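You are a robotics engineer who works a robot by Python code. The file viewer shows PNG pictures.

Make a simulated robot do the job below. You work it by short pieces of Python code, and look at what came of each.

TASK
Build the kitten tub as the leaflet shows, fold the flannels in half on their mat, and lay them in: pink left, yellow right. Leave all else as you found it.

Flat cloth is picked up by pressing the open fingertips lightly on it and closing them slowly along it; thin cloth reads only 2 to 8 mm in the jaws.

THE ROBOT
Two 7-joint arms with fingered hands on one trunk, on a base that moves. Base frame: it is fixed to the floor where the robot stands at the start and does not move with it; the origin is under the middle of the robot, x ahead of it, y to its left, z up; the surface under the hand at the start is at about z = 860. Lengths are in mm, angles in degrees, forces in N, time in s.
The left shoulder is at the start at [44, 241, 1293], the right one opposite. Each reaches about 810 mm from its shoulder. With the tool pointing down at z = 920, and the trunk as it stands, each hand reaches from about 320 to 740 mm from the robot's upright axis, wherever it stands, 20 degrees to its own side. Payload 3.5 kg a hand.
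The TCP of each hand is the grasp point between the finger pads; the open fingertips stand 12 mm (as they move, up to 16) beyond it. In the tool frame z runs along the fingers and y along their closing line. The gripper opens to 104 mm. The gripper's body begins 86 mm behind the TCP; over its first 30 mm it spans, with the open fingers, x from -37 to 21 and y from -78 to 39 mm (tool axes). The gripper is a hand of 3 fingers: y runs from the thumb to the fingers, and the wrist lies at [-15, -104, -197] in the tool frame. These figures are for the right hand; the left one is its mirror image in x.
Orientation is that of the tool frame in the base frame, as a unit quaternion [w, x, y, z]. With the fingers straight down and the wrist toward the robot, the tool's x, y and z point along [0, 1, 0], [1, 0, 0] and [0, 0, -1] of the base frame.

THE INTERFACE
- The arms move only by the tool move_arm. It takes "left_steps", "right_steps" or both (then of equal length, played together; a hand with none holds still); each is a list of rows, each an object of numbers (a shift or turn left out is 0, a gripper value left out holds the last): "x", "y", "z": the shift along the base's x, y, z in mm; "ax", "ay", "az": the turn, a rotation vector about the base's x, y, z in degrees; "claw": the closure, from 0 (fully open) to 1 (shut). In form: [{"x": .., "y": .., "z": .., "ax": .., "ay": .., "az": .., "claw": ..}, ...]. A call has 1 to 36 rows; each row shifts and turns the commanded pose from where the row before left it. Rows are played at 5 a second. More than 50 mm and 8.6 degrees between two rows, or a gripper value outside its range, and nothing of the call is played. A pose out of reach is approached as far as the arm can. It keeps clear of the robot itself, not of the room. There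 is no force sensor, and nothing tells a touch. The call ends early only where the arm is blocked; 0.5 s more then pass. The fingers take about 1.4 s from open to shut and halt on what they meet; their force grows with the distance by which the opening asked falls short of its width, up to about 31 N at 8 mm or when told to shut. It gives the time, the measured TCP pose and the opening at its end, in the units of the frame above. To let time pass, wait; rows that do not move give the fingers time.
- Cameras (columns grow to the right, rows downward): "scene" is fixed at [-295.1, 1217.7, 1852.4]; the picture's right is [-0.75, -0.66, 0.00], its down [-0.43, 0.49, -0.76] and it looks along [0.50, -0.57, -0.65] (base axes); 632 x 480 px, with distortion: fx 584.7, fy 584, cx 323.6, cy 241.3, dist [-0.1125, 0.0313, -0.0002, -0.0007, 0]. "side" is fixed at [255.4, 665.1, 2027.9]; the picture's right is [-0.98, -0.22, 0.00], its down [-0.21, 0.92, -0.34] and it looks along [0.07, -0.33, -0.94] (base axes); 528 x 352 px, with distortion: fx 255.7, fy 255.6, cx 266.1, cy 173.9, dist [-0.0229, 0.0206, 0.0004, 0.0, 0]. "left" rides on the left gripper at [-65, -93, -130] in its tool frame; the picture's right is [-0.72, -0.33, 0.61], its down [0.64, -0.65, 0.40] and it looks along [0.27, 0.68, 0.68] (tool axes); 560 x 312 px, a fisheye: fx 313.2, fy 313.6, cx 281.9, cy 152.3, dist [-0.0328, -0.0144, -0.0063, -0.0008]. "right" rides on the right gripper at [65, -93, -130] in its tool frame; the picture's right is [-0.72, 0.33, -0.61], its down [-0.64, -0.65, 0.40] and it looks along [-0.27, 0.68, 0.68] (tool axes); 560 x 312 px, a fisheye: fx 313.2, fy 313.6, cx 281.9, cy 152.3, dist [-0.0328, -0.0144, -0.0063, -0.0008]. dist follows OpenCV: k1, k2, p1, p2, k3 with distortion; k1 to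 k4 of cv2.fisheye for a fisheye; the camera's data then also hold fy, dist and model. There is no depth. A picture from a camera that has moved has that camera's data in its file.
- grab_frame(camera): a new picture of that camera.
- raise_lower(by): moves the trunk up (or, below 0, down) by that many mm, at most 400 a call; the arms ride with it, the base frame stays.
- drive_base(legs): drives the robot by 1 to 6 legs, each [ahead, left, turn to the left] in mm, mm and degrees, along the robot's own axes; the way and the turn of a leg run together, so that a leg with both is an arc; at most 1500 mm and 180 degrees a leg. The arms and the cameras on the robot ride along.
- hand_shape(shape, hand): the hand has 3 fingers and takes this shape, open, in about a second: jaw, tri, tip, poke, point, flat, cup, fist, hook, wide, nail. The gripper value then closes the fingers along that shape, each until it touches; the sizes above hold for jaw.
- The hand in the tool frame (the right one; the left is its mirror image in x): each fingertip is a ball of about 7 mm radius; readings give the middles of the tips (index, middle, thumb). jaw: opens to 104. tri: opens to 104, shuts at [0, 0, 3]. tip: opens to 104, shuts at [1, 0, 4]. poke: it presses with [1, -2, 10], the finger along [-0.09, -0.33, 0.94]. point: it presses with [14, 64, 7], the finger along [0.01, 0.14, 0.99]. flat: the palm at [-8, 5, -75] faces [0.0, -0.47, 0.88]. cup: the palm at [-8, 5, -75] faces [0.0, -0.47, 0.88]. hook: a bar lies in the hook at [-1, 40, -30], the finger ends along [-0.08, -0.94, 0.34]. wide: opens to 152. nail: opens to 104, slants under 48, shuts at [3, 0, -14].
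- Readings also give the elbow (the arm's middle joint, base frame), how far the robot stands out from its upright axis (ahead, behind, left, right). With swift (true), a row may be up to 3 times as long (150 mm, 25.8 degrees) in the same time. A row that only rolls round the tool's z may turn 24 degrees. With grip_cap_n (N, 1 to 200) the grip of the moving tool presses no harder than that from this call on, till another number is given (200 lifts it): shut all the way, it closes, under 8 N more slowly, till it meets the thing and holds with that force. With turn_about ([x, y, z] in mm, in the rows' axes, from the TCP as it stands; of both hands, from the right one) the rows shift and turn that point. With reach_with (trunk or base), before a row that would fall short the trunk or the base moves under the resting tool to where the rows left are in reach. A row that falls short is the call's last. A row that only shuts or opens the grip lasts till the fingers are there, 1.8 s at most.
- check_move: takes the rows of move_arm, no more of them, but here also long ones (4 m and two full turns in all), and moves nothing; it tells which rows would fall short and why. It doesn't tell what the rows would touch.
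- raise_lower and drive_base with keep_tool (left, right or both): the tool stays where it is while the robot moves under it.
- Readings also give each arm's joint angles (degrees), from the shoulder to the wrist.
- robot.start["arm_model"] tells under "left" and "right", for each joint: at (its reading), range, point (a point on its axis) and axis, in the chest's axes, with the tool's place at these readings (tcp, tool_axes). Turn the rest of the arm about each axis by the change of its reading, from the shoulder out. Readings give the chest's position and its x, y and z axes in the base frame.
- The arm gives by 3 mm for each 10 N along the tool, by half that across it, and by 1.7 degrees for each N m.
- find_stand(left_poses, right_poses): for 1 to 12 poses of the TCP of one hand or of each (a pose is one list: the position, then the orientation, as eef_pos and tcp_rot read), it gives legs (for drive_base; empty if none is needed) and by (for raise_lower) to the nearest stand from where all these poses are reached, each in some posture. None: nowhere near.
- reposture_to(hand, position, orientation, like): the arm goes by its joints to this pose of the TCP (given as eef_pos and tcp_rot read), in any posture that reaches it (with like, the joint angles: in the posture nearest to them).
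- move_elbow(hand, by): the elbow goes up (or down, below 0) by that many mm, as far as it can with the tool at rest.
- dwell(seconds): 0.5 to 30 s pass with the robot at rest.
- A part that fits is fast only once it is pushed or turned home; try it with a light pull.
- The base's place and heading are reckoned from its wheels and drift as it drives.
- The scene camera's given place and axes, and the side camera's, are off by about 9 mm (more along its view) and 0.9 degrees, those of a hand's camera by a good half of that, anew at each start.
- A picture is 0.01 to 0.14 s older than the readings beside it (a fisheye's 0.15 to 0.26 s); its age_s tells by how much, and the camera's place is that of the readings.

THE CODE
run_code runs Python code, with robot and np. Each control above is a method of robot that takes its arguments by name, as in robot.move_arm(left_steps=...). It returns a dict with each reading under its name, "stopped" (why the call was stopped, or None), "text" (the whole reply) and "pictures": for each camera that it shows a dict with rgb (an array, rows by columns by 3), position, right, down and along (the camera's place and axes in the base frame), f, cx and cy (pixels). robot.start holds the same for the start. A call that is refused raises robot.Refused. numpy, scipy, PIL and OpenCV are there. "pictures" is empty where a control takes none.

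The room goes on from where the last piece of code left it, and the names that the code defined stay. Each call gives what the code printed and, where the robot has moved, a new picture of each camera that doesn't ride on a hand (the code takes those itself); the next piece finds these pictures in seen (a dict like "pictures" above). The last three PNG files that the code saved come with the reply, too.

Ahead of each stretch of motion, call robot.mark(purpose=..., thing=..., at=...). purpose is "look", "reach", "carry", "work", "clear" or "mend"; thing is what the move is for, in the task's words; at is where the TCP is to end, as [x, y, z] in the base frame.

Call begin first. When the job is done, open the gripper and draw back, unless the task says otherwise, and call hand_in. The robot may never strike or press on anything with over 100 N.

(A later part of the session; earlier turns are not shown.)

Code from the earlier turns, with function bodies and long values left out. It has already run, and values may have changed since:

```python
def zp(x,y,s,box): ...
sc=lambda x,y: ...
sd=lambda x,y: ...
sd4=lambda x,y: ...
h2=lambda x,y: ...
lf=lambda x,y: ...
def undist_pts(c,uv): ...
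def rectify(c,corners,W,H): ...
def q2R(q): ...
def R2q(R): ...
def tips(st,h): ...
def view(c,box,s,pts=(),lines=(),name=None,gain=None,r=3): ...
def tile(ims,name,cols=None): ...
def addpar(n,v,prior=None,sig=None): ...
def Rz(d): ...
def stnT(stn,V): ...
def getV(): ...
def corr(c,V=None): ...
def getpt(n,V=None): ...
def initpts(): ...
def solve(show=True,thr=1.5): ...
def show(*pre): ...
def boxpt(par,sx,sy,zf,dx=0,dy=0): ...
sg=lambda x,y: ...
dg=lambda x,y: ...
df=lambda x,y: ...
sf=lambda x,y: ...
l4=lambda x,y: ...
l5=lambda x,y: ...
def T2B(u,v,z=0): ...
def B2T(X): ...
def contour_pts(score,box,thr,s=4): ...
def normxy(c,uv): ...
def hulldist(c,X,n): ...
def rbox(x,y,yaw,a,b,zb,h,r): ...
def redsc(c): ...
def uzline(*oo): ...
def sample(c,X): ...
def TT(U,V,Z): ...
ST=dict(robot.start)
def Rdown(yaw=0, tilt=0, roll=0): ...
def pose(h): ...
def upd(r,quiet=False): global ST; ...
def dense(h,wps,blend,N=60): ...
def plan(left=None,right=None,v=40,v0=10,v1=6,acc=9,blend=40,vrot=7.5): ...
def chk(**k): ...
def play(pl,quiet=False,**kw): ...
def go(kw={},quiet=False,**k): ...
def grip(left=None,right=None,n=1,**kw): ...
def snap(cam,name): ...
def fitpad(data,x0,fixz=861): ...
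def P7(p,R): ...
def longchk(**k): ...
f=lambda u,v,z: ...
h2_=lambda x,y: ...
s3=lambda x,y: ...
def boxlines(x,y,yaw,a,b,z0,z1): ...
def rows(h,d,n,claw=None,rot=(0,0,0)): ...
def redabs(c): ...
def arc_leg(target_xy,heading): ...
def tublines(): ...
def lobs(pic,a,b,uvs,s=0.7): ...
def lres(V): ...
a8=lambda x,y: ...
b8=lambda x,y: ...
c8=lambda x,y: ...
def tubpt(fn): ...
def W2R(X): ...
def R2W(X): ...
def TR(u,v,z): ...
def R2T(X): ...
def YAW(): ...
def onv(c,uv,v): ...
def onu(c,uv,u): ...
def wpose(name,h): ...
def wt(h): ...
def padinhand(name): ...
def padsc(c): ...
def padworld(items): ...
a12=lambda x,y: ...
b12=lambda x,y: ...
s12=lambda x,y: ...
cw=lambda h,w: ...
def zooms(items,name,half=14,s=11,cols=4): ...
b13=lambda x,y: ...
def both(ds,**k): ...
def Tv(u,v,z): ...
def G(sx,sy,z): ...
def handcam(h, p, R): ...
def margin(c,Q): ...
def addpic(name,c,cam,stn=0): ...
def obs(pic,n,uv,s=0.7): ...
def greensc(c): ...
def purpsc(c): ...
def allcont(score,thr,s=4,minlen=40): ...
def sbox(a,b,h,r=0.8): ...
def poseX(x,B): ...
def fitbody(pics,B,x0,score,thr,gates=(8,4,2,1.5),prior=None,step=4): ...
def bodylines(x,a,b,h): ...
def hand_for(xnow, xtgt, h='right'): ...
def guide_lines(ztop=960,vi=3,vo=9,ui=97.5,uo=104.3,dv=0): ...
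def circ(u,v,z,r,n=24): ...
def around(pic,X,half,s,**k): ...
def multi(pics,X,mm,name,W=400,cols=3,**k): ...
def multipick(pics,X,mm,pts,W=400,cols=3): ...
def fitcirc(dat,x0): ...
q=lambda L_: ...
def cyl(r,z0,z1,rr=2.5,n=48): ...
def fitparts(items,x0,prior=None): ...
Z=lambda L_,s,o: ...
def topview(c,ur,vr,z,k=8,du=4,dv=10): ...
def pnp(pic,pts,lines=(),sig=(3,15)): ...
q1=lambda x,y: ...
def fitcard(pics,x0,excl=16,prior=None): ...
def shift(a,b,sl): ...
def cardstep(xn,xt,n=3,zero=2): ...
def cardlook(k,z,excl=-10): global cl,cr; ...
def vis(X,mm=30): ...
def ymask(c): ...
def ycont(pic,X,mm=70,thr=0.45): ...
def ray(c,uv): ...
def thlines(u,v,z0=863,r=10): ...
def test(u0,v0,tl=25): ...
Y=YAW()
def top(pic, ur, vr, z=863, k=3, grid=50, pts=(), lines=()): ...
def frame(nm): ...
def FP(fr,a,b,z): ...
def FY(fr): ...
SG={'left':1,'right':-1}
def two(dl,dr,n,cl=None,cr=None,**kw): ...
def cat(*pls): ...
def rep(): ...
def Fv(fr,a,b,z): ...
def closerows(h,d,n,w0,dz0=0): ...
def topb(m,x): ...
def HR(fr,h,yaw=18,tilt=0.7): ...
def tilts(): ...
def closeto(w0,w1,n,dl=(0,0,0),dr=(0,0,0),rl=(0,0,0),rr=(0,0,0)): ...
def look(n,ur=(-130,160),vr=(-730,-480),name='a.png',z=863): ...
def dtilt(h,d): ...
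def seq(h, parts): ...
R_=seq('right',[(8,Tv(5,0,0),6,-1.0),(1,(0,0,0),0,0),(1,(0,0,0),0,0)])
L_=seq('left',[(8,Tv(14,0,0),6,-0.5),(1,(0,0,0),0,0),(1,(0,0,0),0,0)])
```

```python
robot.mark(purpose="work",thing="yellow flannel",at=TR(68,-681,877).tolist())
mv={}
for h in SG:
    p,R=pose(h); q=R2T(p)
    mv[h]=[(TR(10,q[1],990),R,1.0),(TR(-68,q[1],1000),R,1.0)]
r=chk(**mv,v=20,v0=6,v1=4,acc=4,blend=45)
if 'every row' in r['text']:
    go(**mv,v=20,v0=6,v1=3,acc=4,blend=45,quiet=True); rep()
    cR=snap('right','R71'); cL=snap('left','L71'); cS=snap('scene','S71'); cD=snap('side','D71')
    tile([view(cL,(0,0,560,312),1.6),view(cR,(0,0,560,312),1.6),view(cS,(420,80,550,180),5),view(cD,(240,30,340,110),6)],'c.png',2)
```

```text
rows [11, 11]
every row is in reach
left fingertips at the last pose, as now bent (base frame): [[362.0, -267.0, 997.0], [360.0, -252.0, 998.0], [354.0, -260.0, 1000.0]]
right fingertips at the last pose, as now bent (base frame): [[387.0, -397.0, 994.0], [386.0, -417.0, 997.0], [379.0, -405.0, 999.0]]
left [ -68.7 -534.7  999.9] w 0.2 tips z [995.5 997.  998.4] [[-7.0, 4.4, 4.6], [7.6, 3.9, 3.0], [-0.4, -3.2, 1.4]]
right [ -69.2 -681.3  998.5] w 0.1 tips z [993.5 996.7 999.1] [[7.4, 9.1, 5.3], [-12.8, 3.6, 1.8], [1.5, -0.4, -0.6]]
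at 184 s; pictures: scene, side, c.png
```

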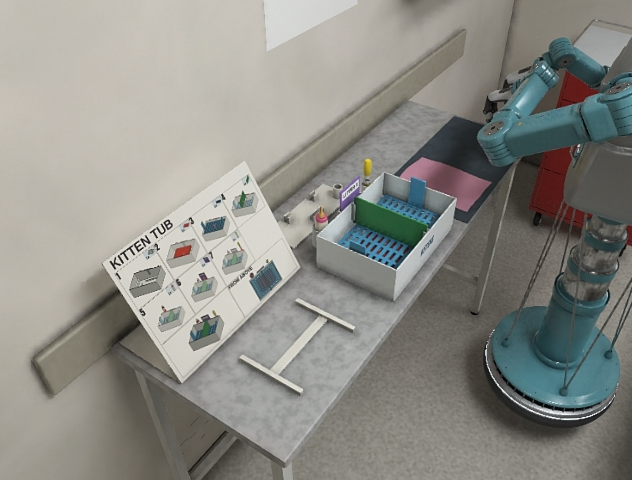

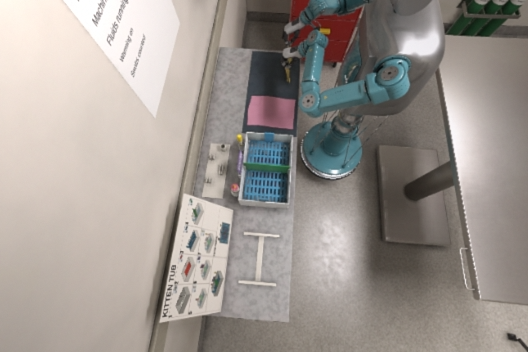

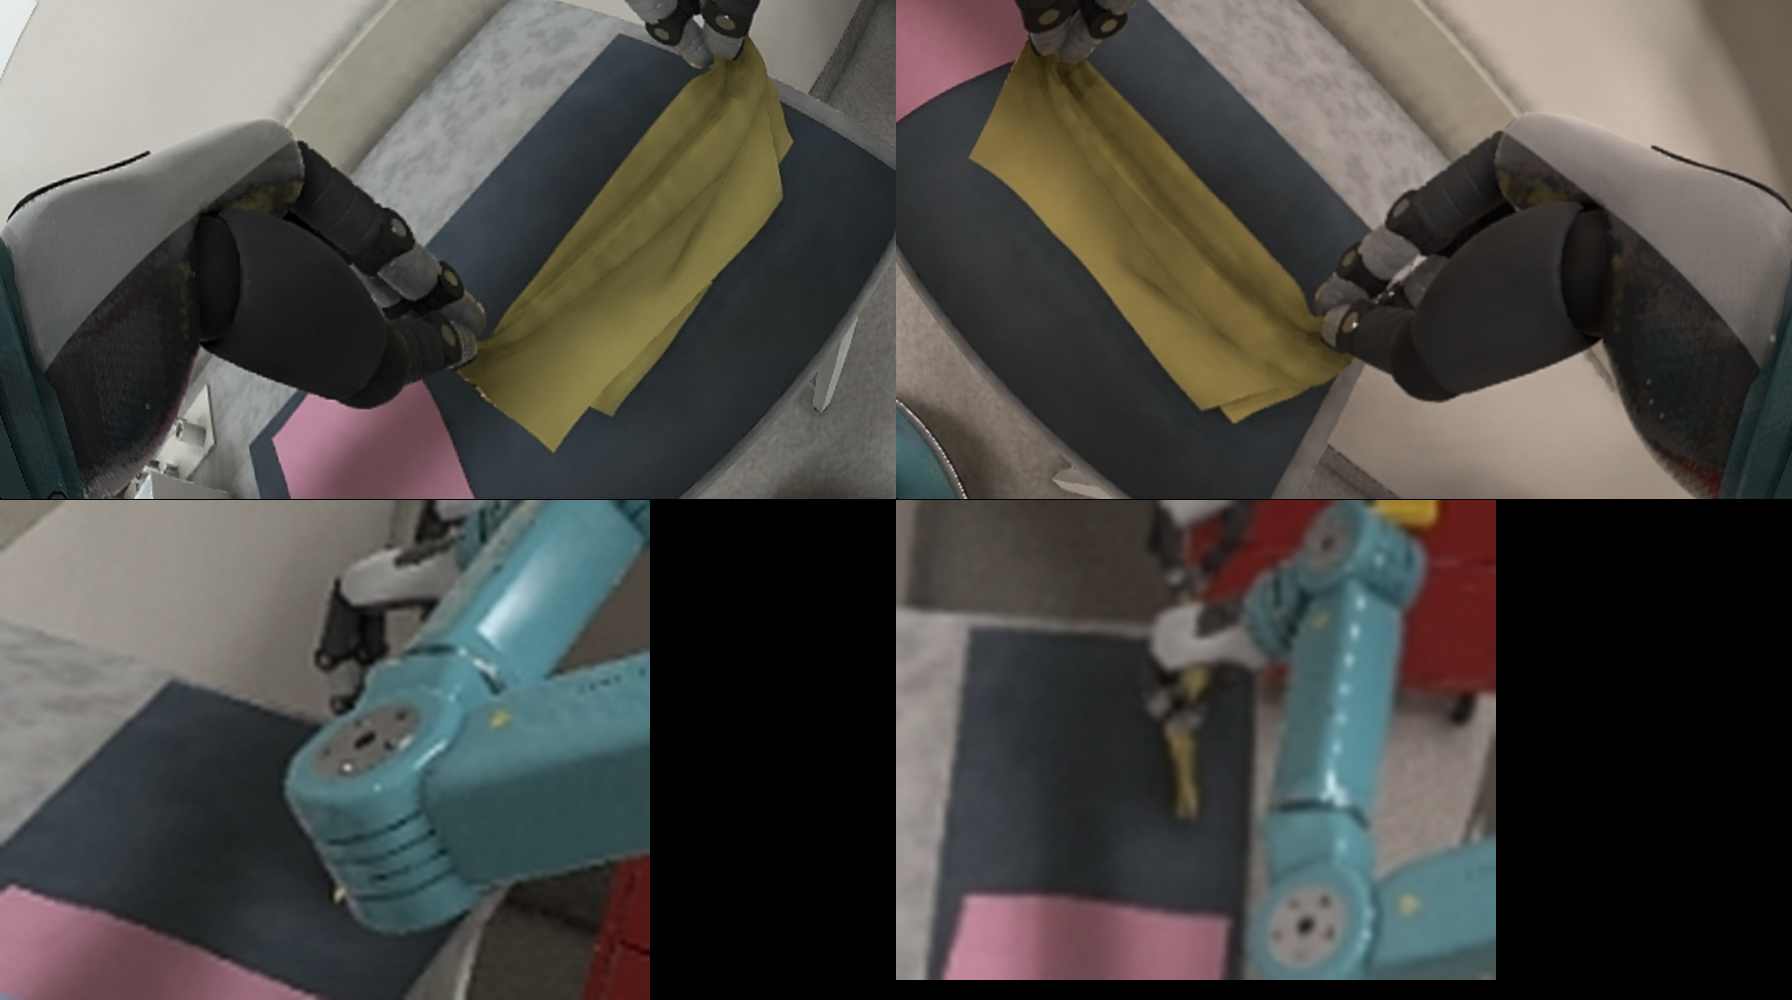

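```python
def tri2(pairs):
    A=np.zeros((3,3)); b=np.zeros(3); rs=[]
    for pic,uv in pairs:
        c=corr(pic); d=ray(c,uv); M=np.eye(3)-np.outer(d,d); A+=M; b+=M@c['position']; rs.append((M,c['position']))
    X=np.linalg.solve(A,b); return B2T(X).round(1),round(float(np.mean([np.linalg.norm(M@(X-p)) for M,p in rs])),1)
f=lambda x,y:zp(x,y,1.6,(0,0))
for nm,l,r in[('near L',(555,452),(74,158)),('near R',(782,198),(306,409)),('far R',(793,142),(340,423))]:
    print(nm,tri2([('L71',f(*l)),('R71',f(*r))]))
print('far L',onu(corr('L71'),f(612,416),-64))
```

```text
near L (array([ -79.9, -506. ,  891.8]), 0.7)
near R (array([ -73.8, -685.8,  878.2]), 3.0)
far R (array([ -93.9, -683. ,  945.6]), 4.8)
far L [ -64.  -530.1  836.4]
at 184 s; pictures: none, as the robot has not moved
```

```python
mv={}
for h in SG:
    p,R=pose(h); q=R2T(p); e=3 if h=='left' else 0
    mv[h]=[(TR(-28,q[1],971),R,1.0),(TR(42,q[1],903),R,1.0),(TR(70+e,q[1],880),R,1.0)]
r=chk(**mv,v=16,v0=8,v1=4,acc=4,blend=20)
if 'every row' in r['text']:
    go(**mv,v=16,v0=8,v1=3,acc=4,blend=20,quiet=True); rep()
    look(72,name='d.png')
```

```text
rows [14, 14]
every row is in reach
left fingertips at the last pose, as now bent (base frame): [[500.0, -245.0, 877.0], [501.0, -231.0, 878.0], [494.0, -238.0, 880.0]]
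right fingertips at the last pose, as now bent (base frame): [[524.0, -375.0, 875.0], [524.0, -395.0, 878.0], [517.0, -383.0, 880.0]]
left [  74.3 -533.9  880.2] w 0.2 tips z [876.4 877.3 878.7] [[-5.9, 3.2, 3.9], [7.6, 3.9, 3.0], [-0.4, -3.2, 1.4]]
right [  71.  -681.5  880.6] w 0.1 tips z [875.6 878.8 881.2] [[7.4, 9.1, 5.3], [-12.8, 3.6, 1.8], [1.5, -0.4, -0.6]]
at 192 s; pictures: scene, side, d.png
```

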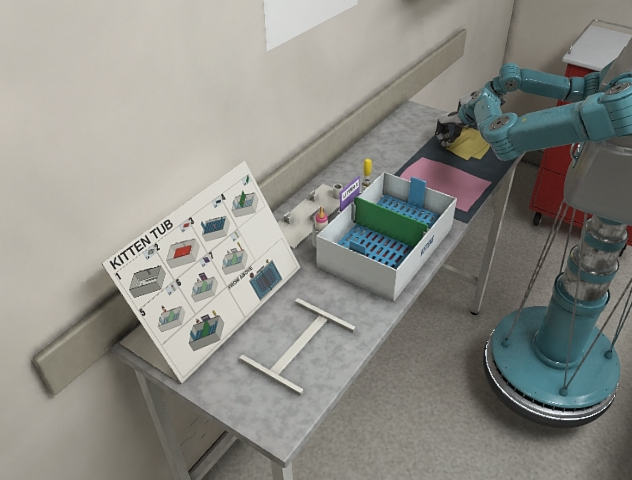

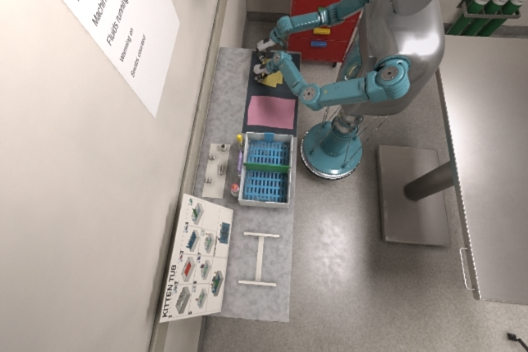

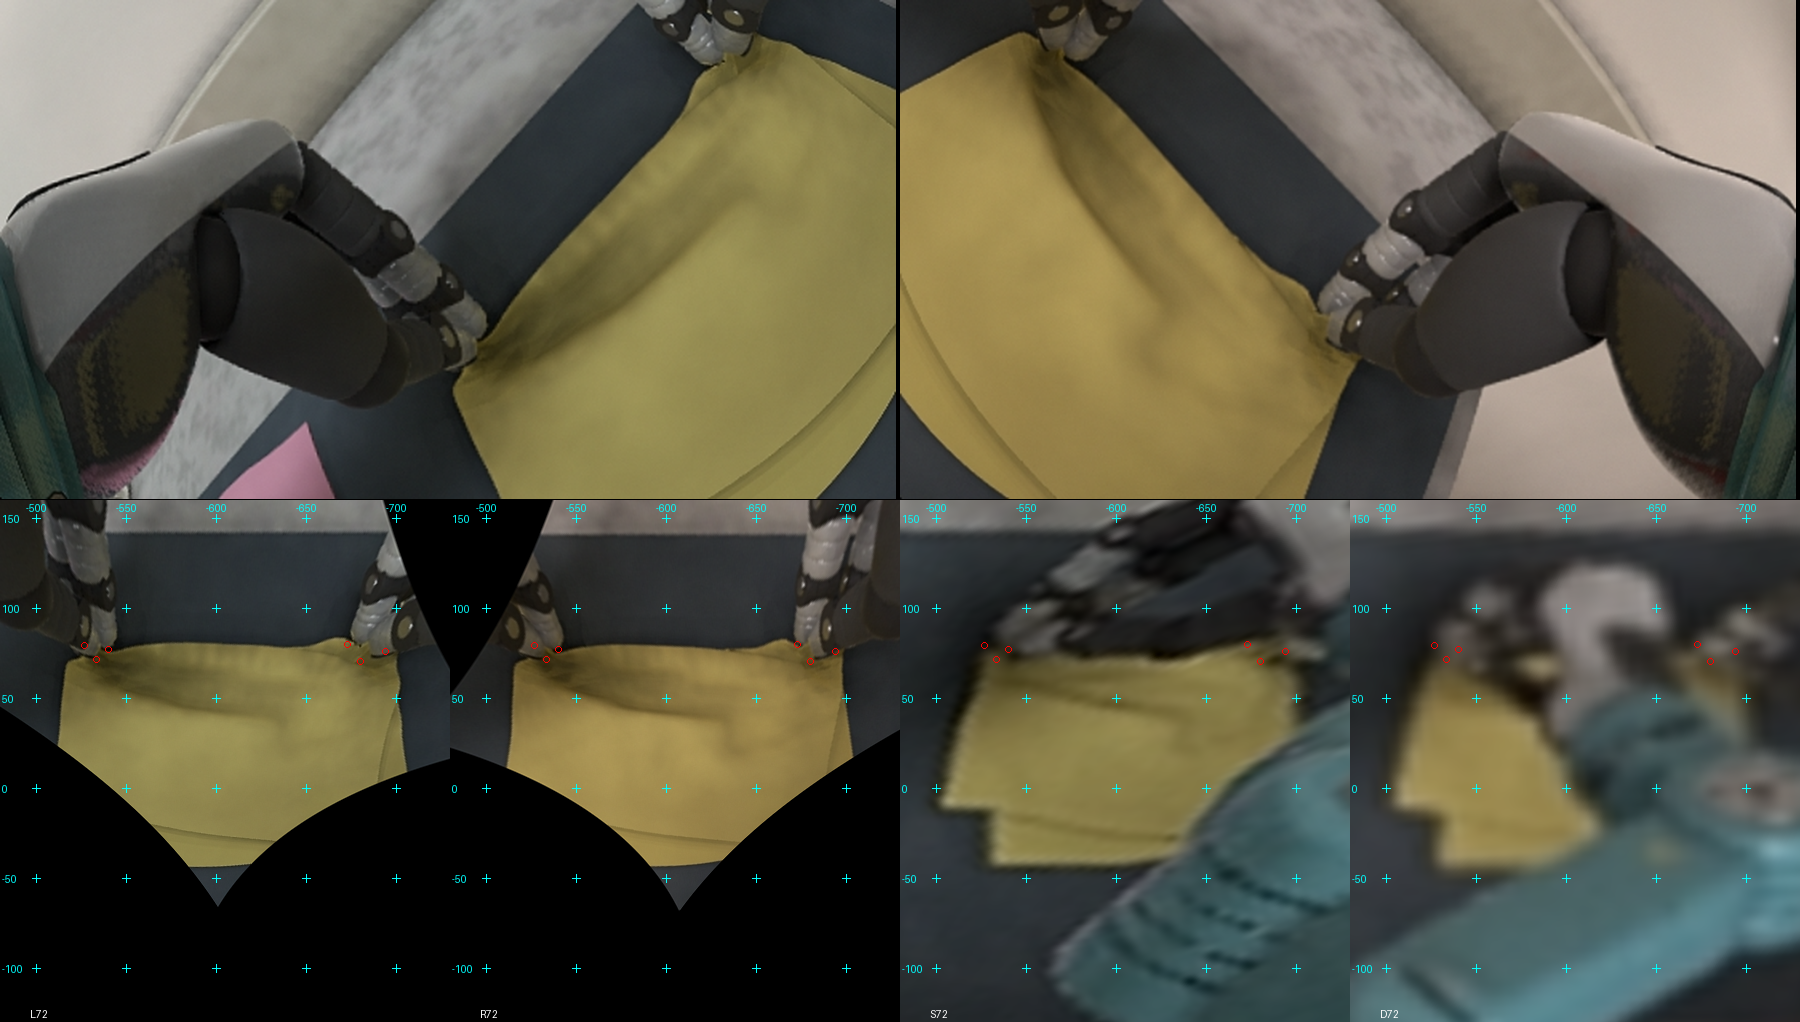

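```python
robot.mark(purpose="work",thing="yellow flannel",at=TR(22,-573,878).tolist())
p,R=pose('left')
play(dict(left_steps=seq('left',[(1,(0,0,0),16,0)])),quiet=True)
p,R=pose('left')
Rl=Rdown(Y-20,3.5)
go(left=[(p+[0,0,16],R,cw('left',24)),(TR(55,-544,893),Rl,cw('left',88)),(TR(55,-544,883),Rl,cw('left',90))],v=20,v1=3,blend=8,quiet=True); rep(); tilts()
look(73,name='f.png')
```

```text
left [  55.6 -544.   883.1] w 87.2 tips z [882.  882.8 875.9] [[-6.4, 49.2, 4.2], [11.6, 48.0, 3.2], [1.2, -50.4, 4.1]]
right [  70.8 -681.9  881.1] w 0.1 tips z [876.2 878.1 879. ] [[7.5, 7.6, 5.1], [-9.9, 3.5, 3.0], [2.7, -0.2, 2.1]]
[('left', 3.52), ('right', 1.35)]
at 196 s; pictures: scene, side, f.png
```

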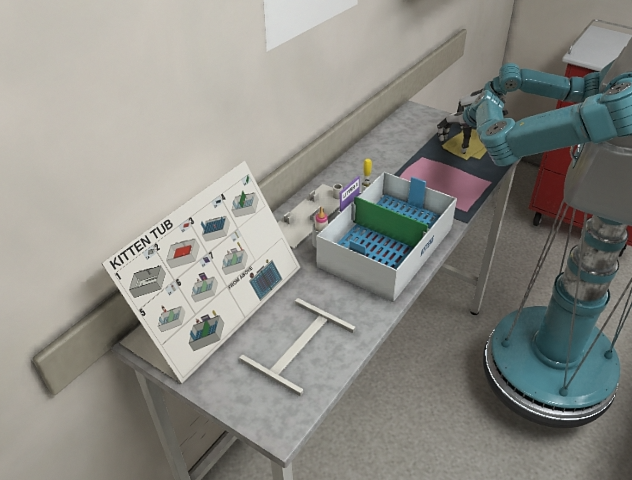

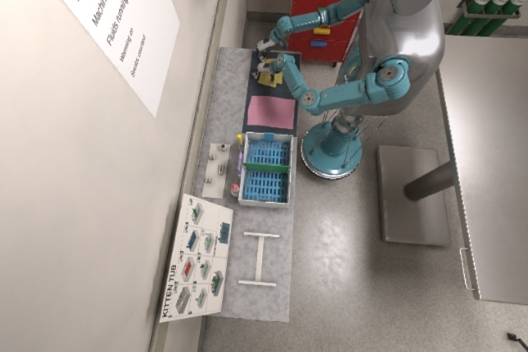

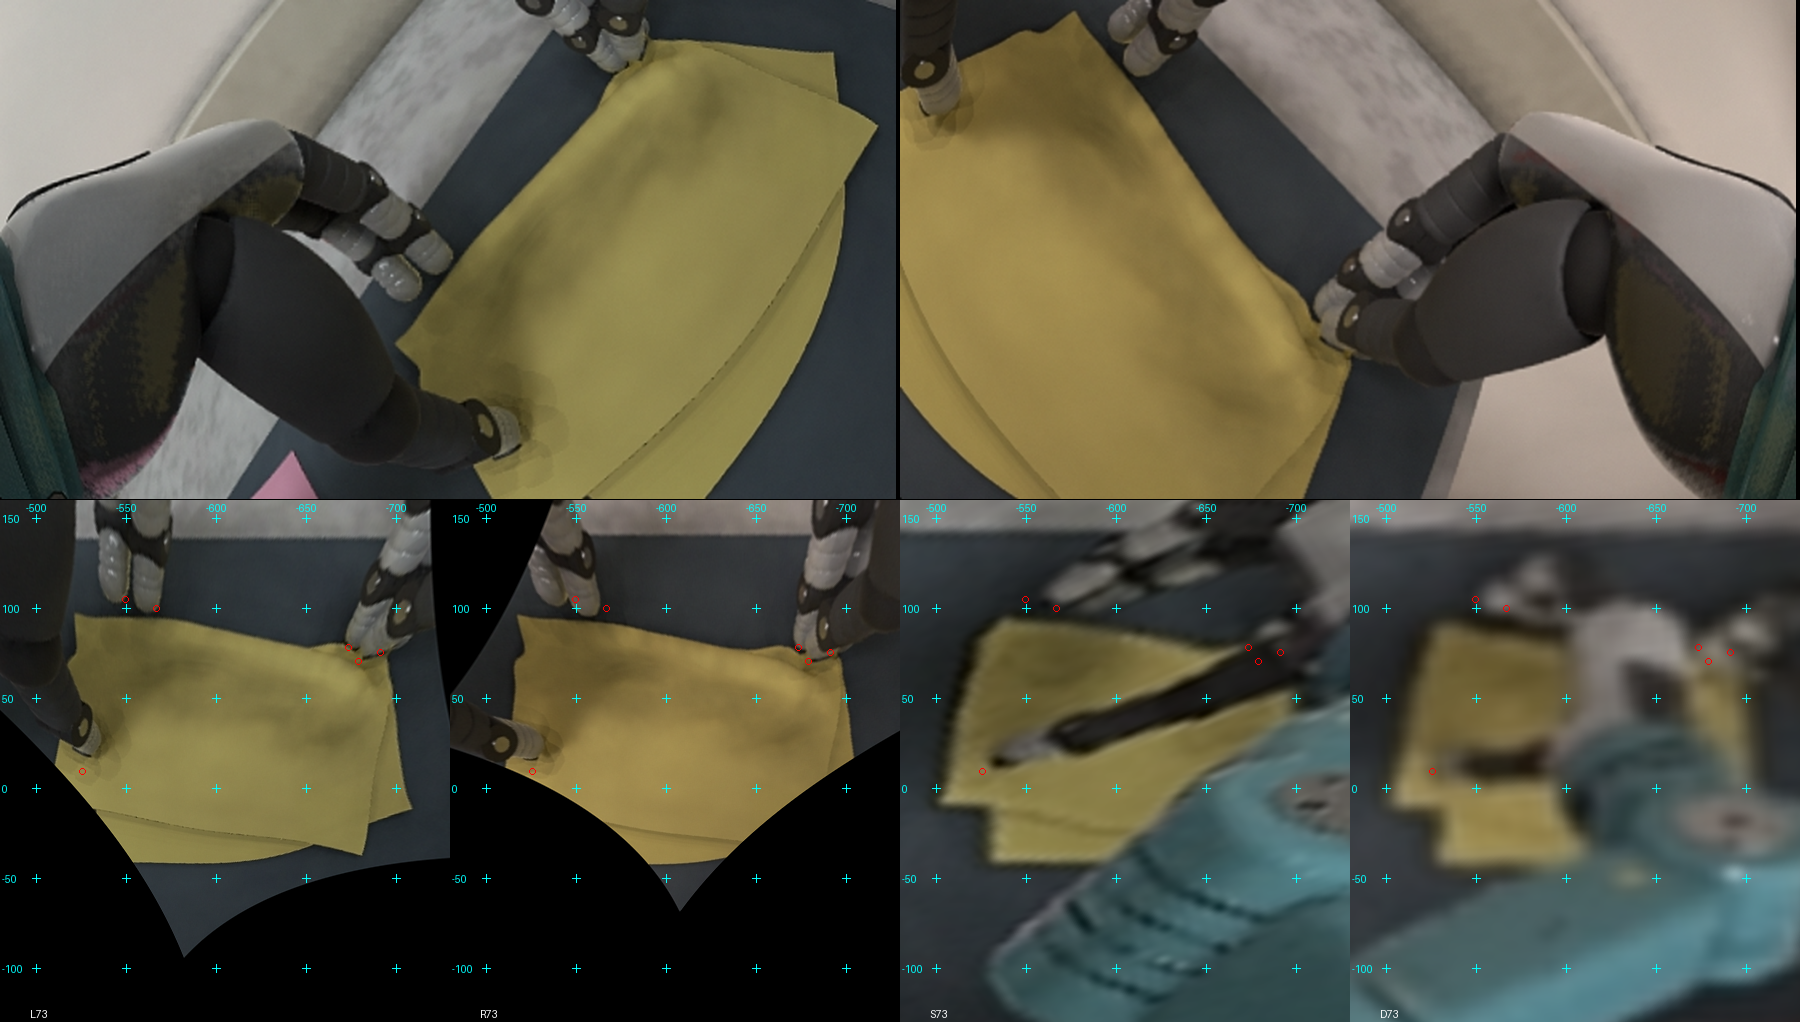

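```python
play(dict(right_steps=seq('right',[(1,(0,0,0),16,0)])),quiet=True)
def thumbpose(h,u,v,zc,yaw,tilt,W):
    R=Rdown(Y+yaw,tilt); return TR(u,v,zc)-R@np.array([0,-(W/2+7),2.4]),R
pL,RL=thumbpose('left',6,-514,876,-20,5,102); pR,RR=thumbpose('right',3,-697,876,20,5,102)
p,R=pose('right'); pl_,Rl_=pose('left')
mv=dict(right=[(p+[0,0,16],R,cw('right',24)),(pR+[0,0,10],RR,cw('right',100)),(pR,RR,cw('right',102))],
        left=[(pl_+[0,0,1],Rl_,cw('left',92)),(pL+[0,0,1],RL,cw('left',102)),(pL,RL,cw('left',102))])
pl=plan(**mv,v=20,v1=3,blend=8)
play(cat(pl,two((0,0,0),(0,0,0),1,cw('left',102),cw('right',102))),quiet=True); rep(); tilts()
for h in SG: print(R2T(tips(ST,h)[2]))
look(74,name='g.png')
```

```text
left [  59.4 -533.4  883.5] w 102.0 tips z [882.6 884.7 876.4] [[-5.7, 53.2, 5.4], [11.2, 58.8, 3.7], [0.3, -58.5, 2.2]]
right [  56.8 -677.8  882.6] w 102.9 tips z [883.7 884.  874.9] [[6.8, 56.3, 4.0], [-11.3, 57.3, 3.9], [0.5, -58.9, 2.4]]
[('left', 4.8), ('right', 5.21)]
[   4.9 -513.4  876.4]
[   1.7 -697.4  874.9]
at 199 s; pictures: scene, side, g.png
```

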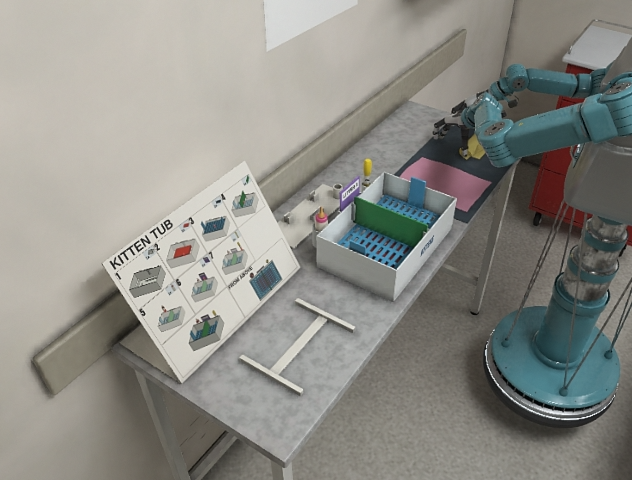

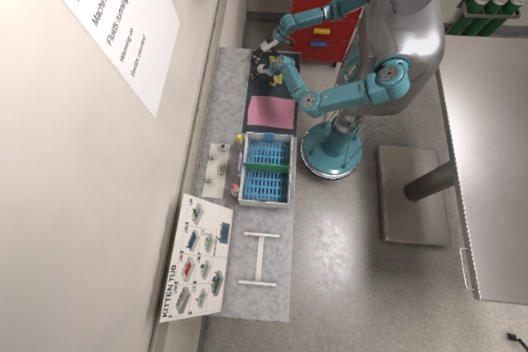

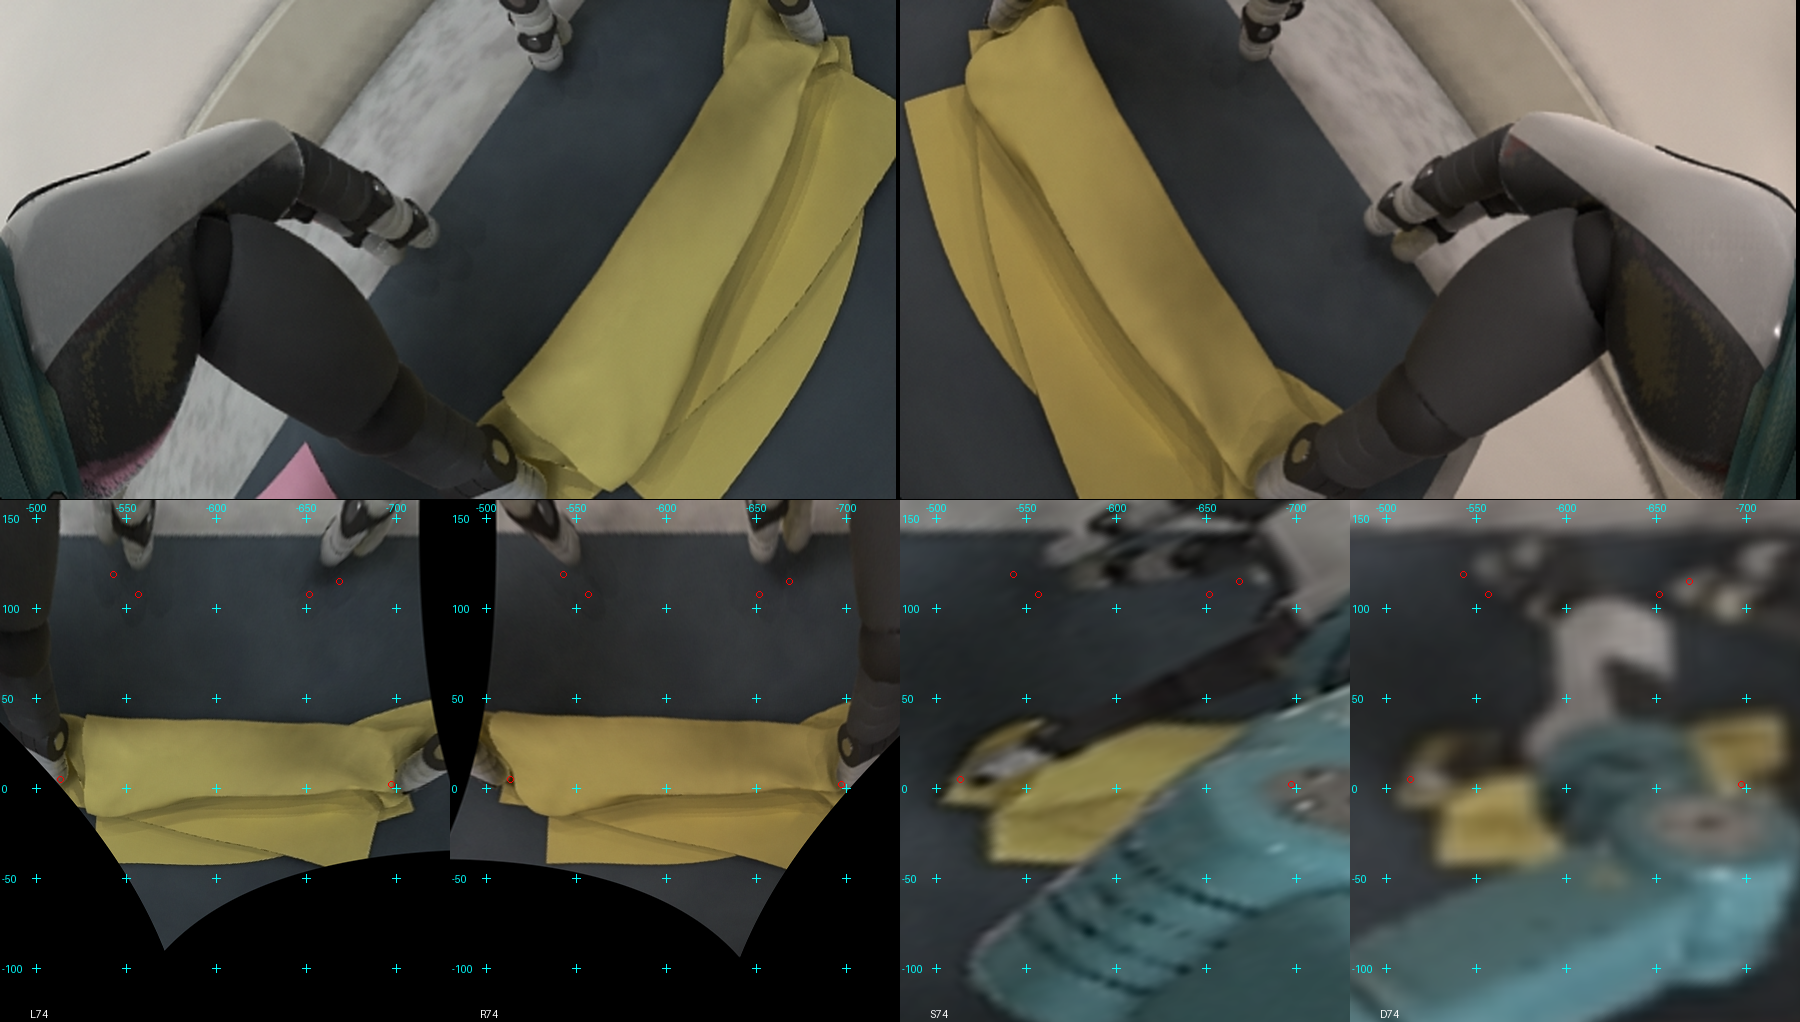

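```python
tile([view(corr('L74'),(430,0,560,90),7,gain=(20,190)),view(corr('R74'),(0,0,130,100),7,gain=(20,190)),view(corr('R74'),(170,200,310,312),6,gain=(20,190)),view(corr('L74'),(270,210,420,312),6,gain=(20,190))],'h.png',2)
```

```text
at 199 s; pictures: h.png
```

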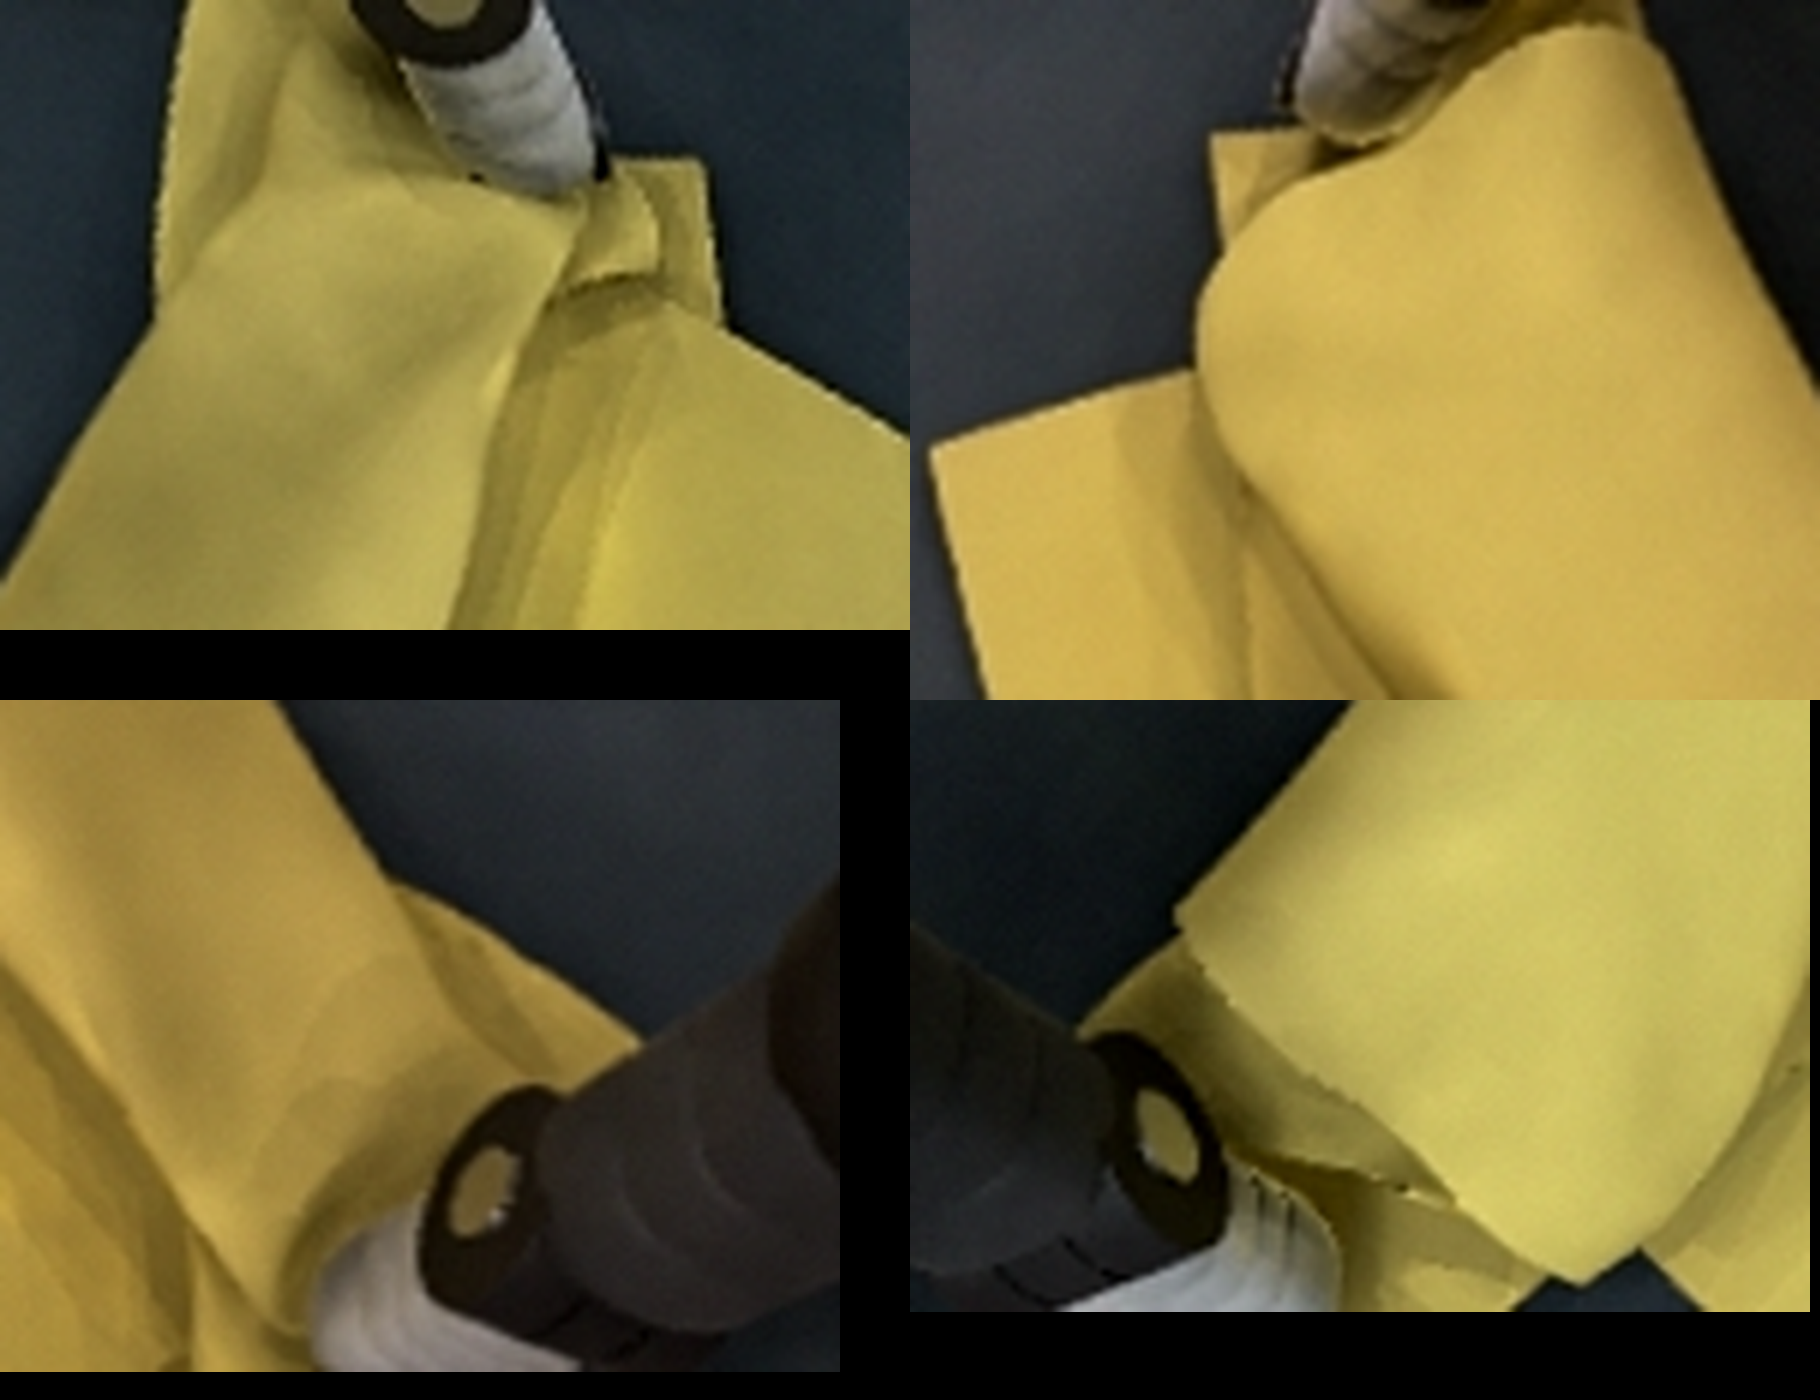

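```python
robot.mark(purpose="mend",thing="yellow flannel",at=TR(130,-668,881).tolist())
R_=seq('right',[(4,Tv(36,5,0.5),102,0),(4,Tv(38,6,-2),102,0),(1,(0,0,0),102,0)])
play(dict(right_steps=R_),quiet=True); rep(); tilts()
look(75,name='a.png')
```

```text
left [  59.5 -533.4  883.4] w 102.0 tips z [882.6 884.8 876.2] [[-5.7, 53.2, 5.4], [11.2, 58.8, 3.7], [0.3, -58.5, 2.2]]
right [ 129.9 -664.8  882.6] w 100.7 tips z [885.2 883.3 876.6] [[6.3, 57.7, 2.5], [-11.0, 57.6, 4.4], [0.1, -58.6, 0.8]]
[('left', 4.96), ('right', 5.05)]
at 201 s; pictures: scene, side, a.png
```

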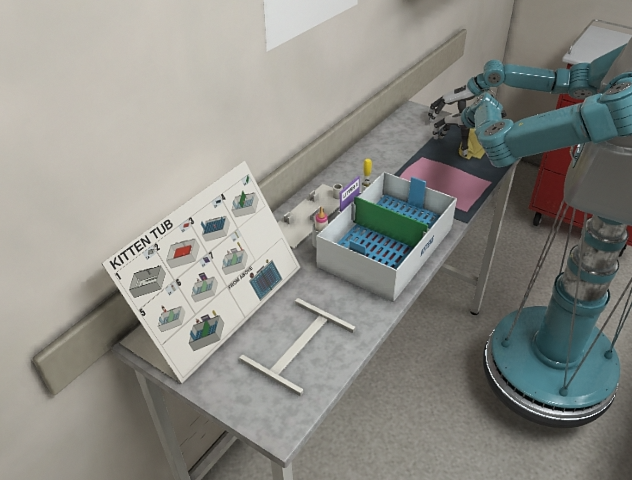

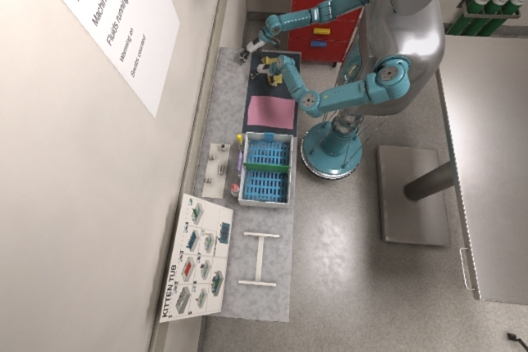

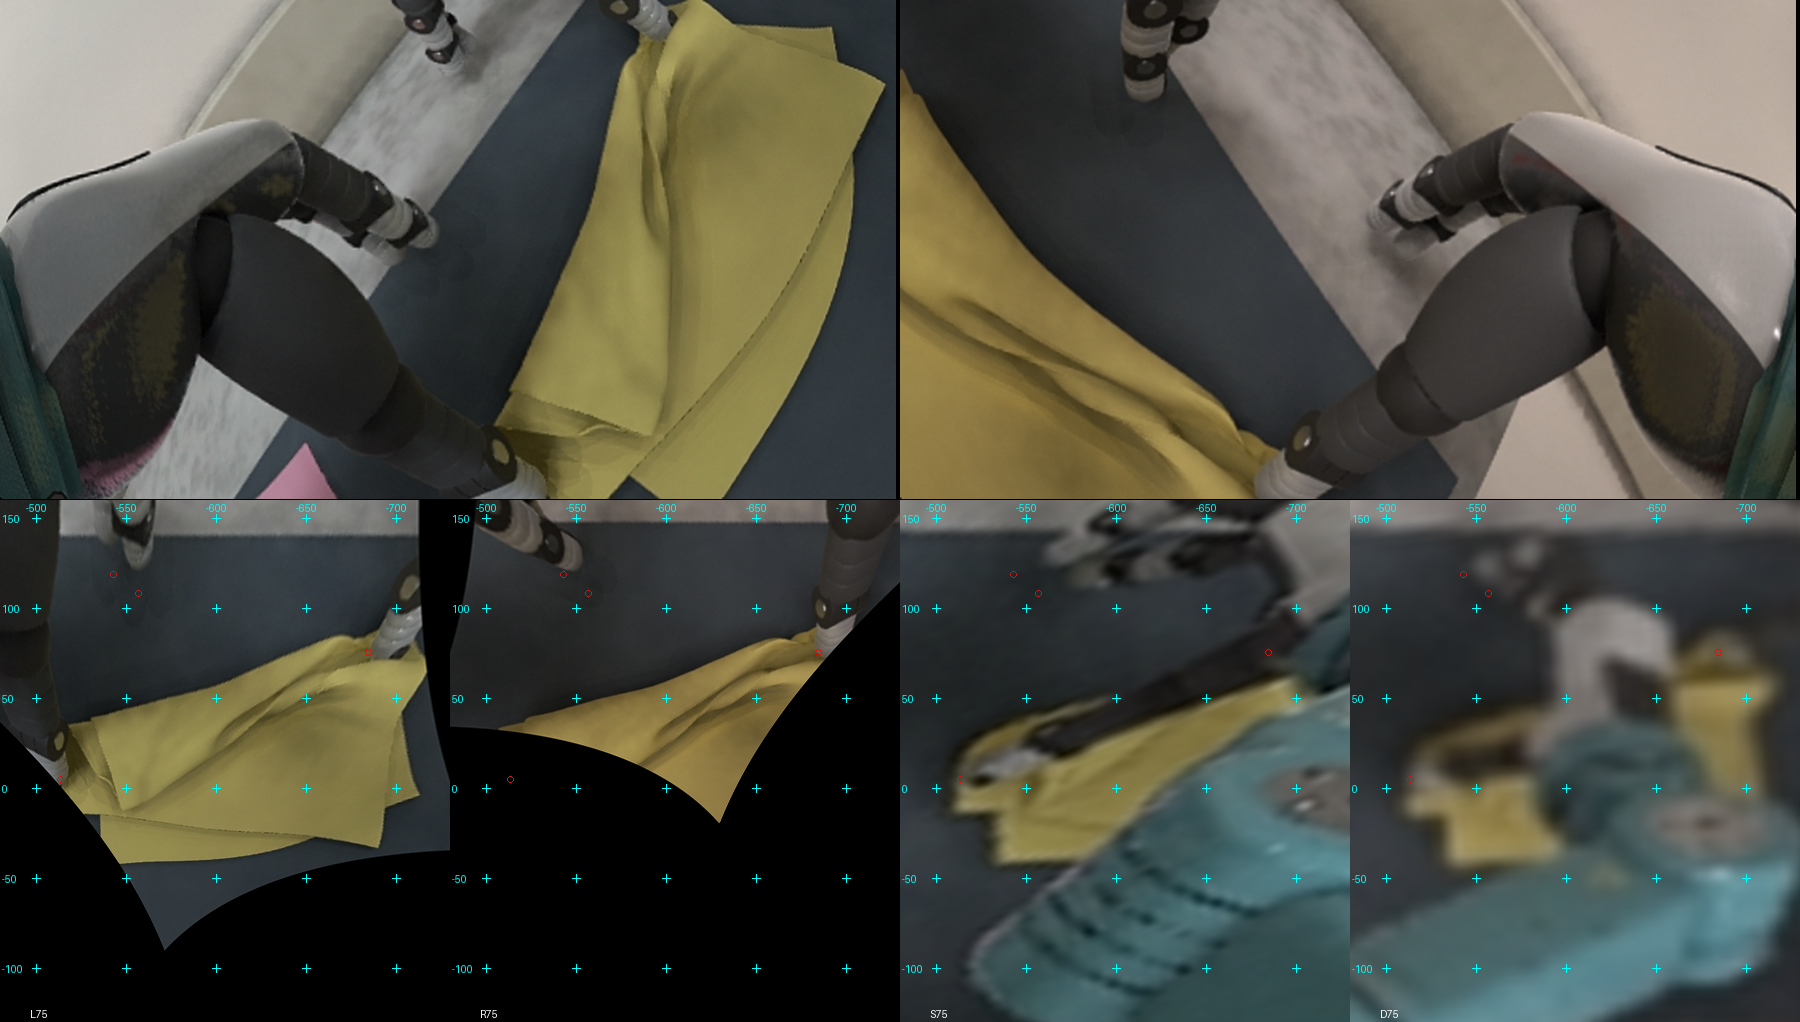

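```python
robot.mark(purpose="mend",thing="yellow flannel",at=TR(152,-543,880).tolist())
p,R=pose('left')
p1,R1=thumbpose('left',3,-557,897,-10,4,102); p2,_=thumbpose('left',3,-557,876,-10,4,102)
go(left=[(p+[0,0,21],R,cw('left',102)),(p1,R1,cw('left',102)),(p2,R1,cw('left',102))],v=20,v1=3,blend=10,quiet=True); rep(); print(R2T(tips(ST,'left')[2]))
cL=snap('left','L76'); cR=snap('right','R76')
play(dict(left_steps=seq('left',[(5,Tv(46,11,-1),102,0),(5,Tv(46,13,-2.5),102,0),(1,(0,0,0),102,0)])),quiet=True); rep(); print(R2T(tips(ST,'left')[2]))
look(77,name='b.png'); view(cL,(0,0,560,312),1.6,name='c.png');
```

```text
left [  58.8 -568.5  884.4] w 102.0 tips z [882.5 884.6 878.3] [[-5.7, 53.2, 5.4], [11.2, 58.8, 3.7], [0.3, -58.5, 2.2]]
right [ 129.6 -665.1  882.8] w 103.7 tips z [885.5 883.7 875.2] [[6.3, 57.7, 2.5], [-11.0, 57.6, 4.4], [-0.5, -60.5, 2.1]]
[   1.6 -557.7  878.3]
left [ 149.5 -540.5  881.2] w 102.0 tips z [879.4 881.5 875. ] [[-5.7, 53.2, 5.4], [11.2, 58.8, 3.7], [0.3, -58.5, 2.2]]
right [ 129.8 -664.9  882.7] w 98.1 tips z [885.5 883.7 875.5] [[6.3, 57.7, 2.5], [-11.0, 57.6, 4.4], [0.4, -58.4, 1.8]]
[  92.3 -529.7  875. ]
at 205 s; pictures: scene, side, b.png, c.png
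```

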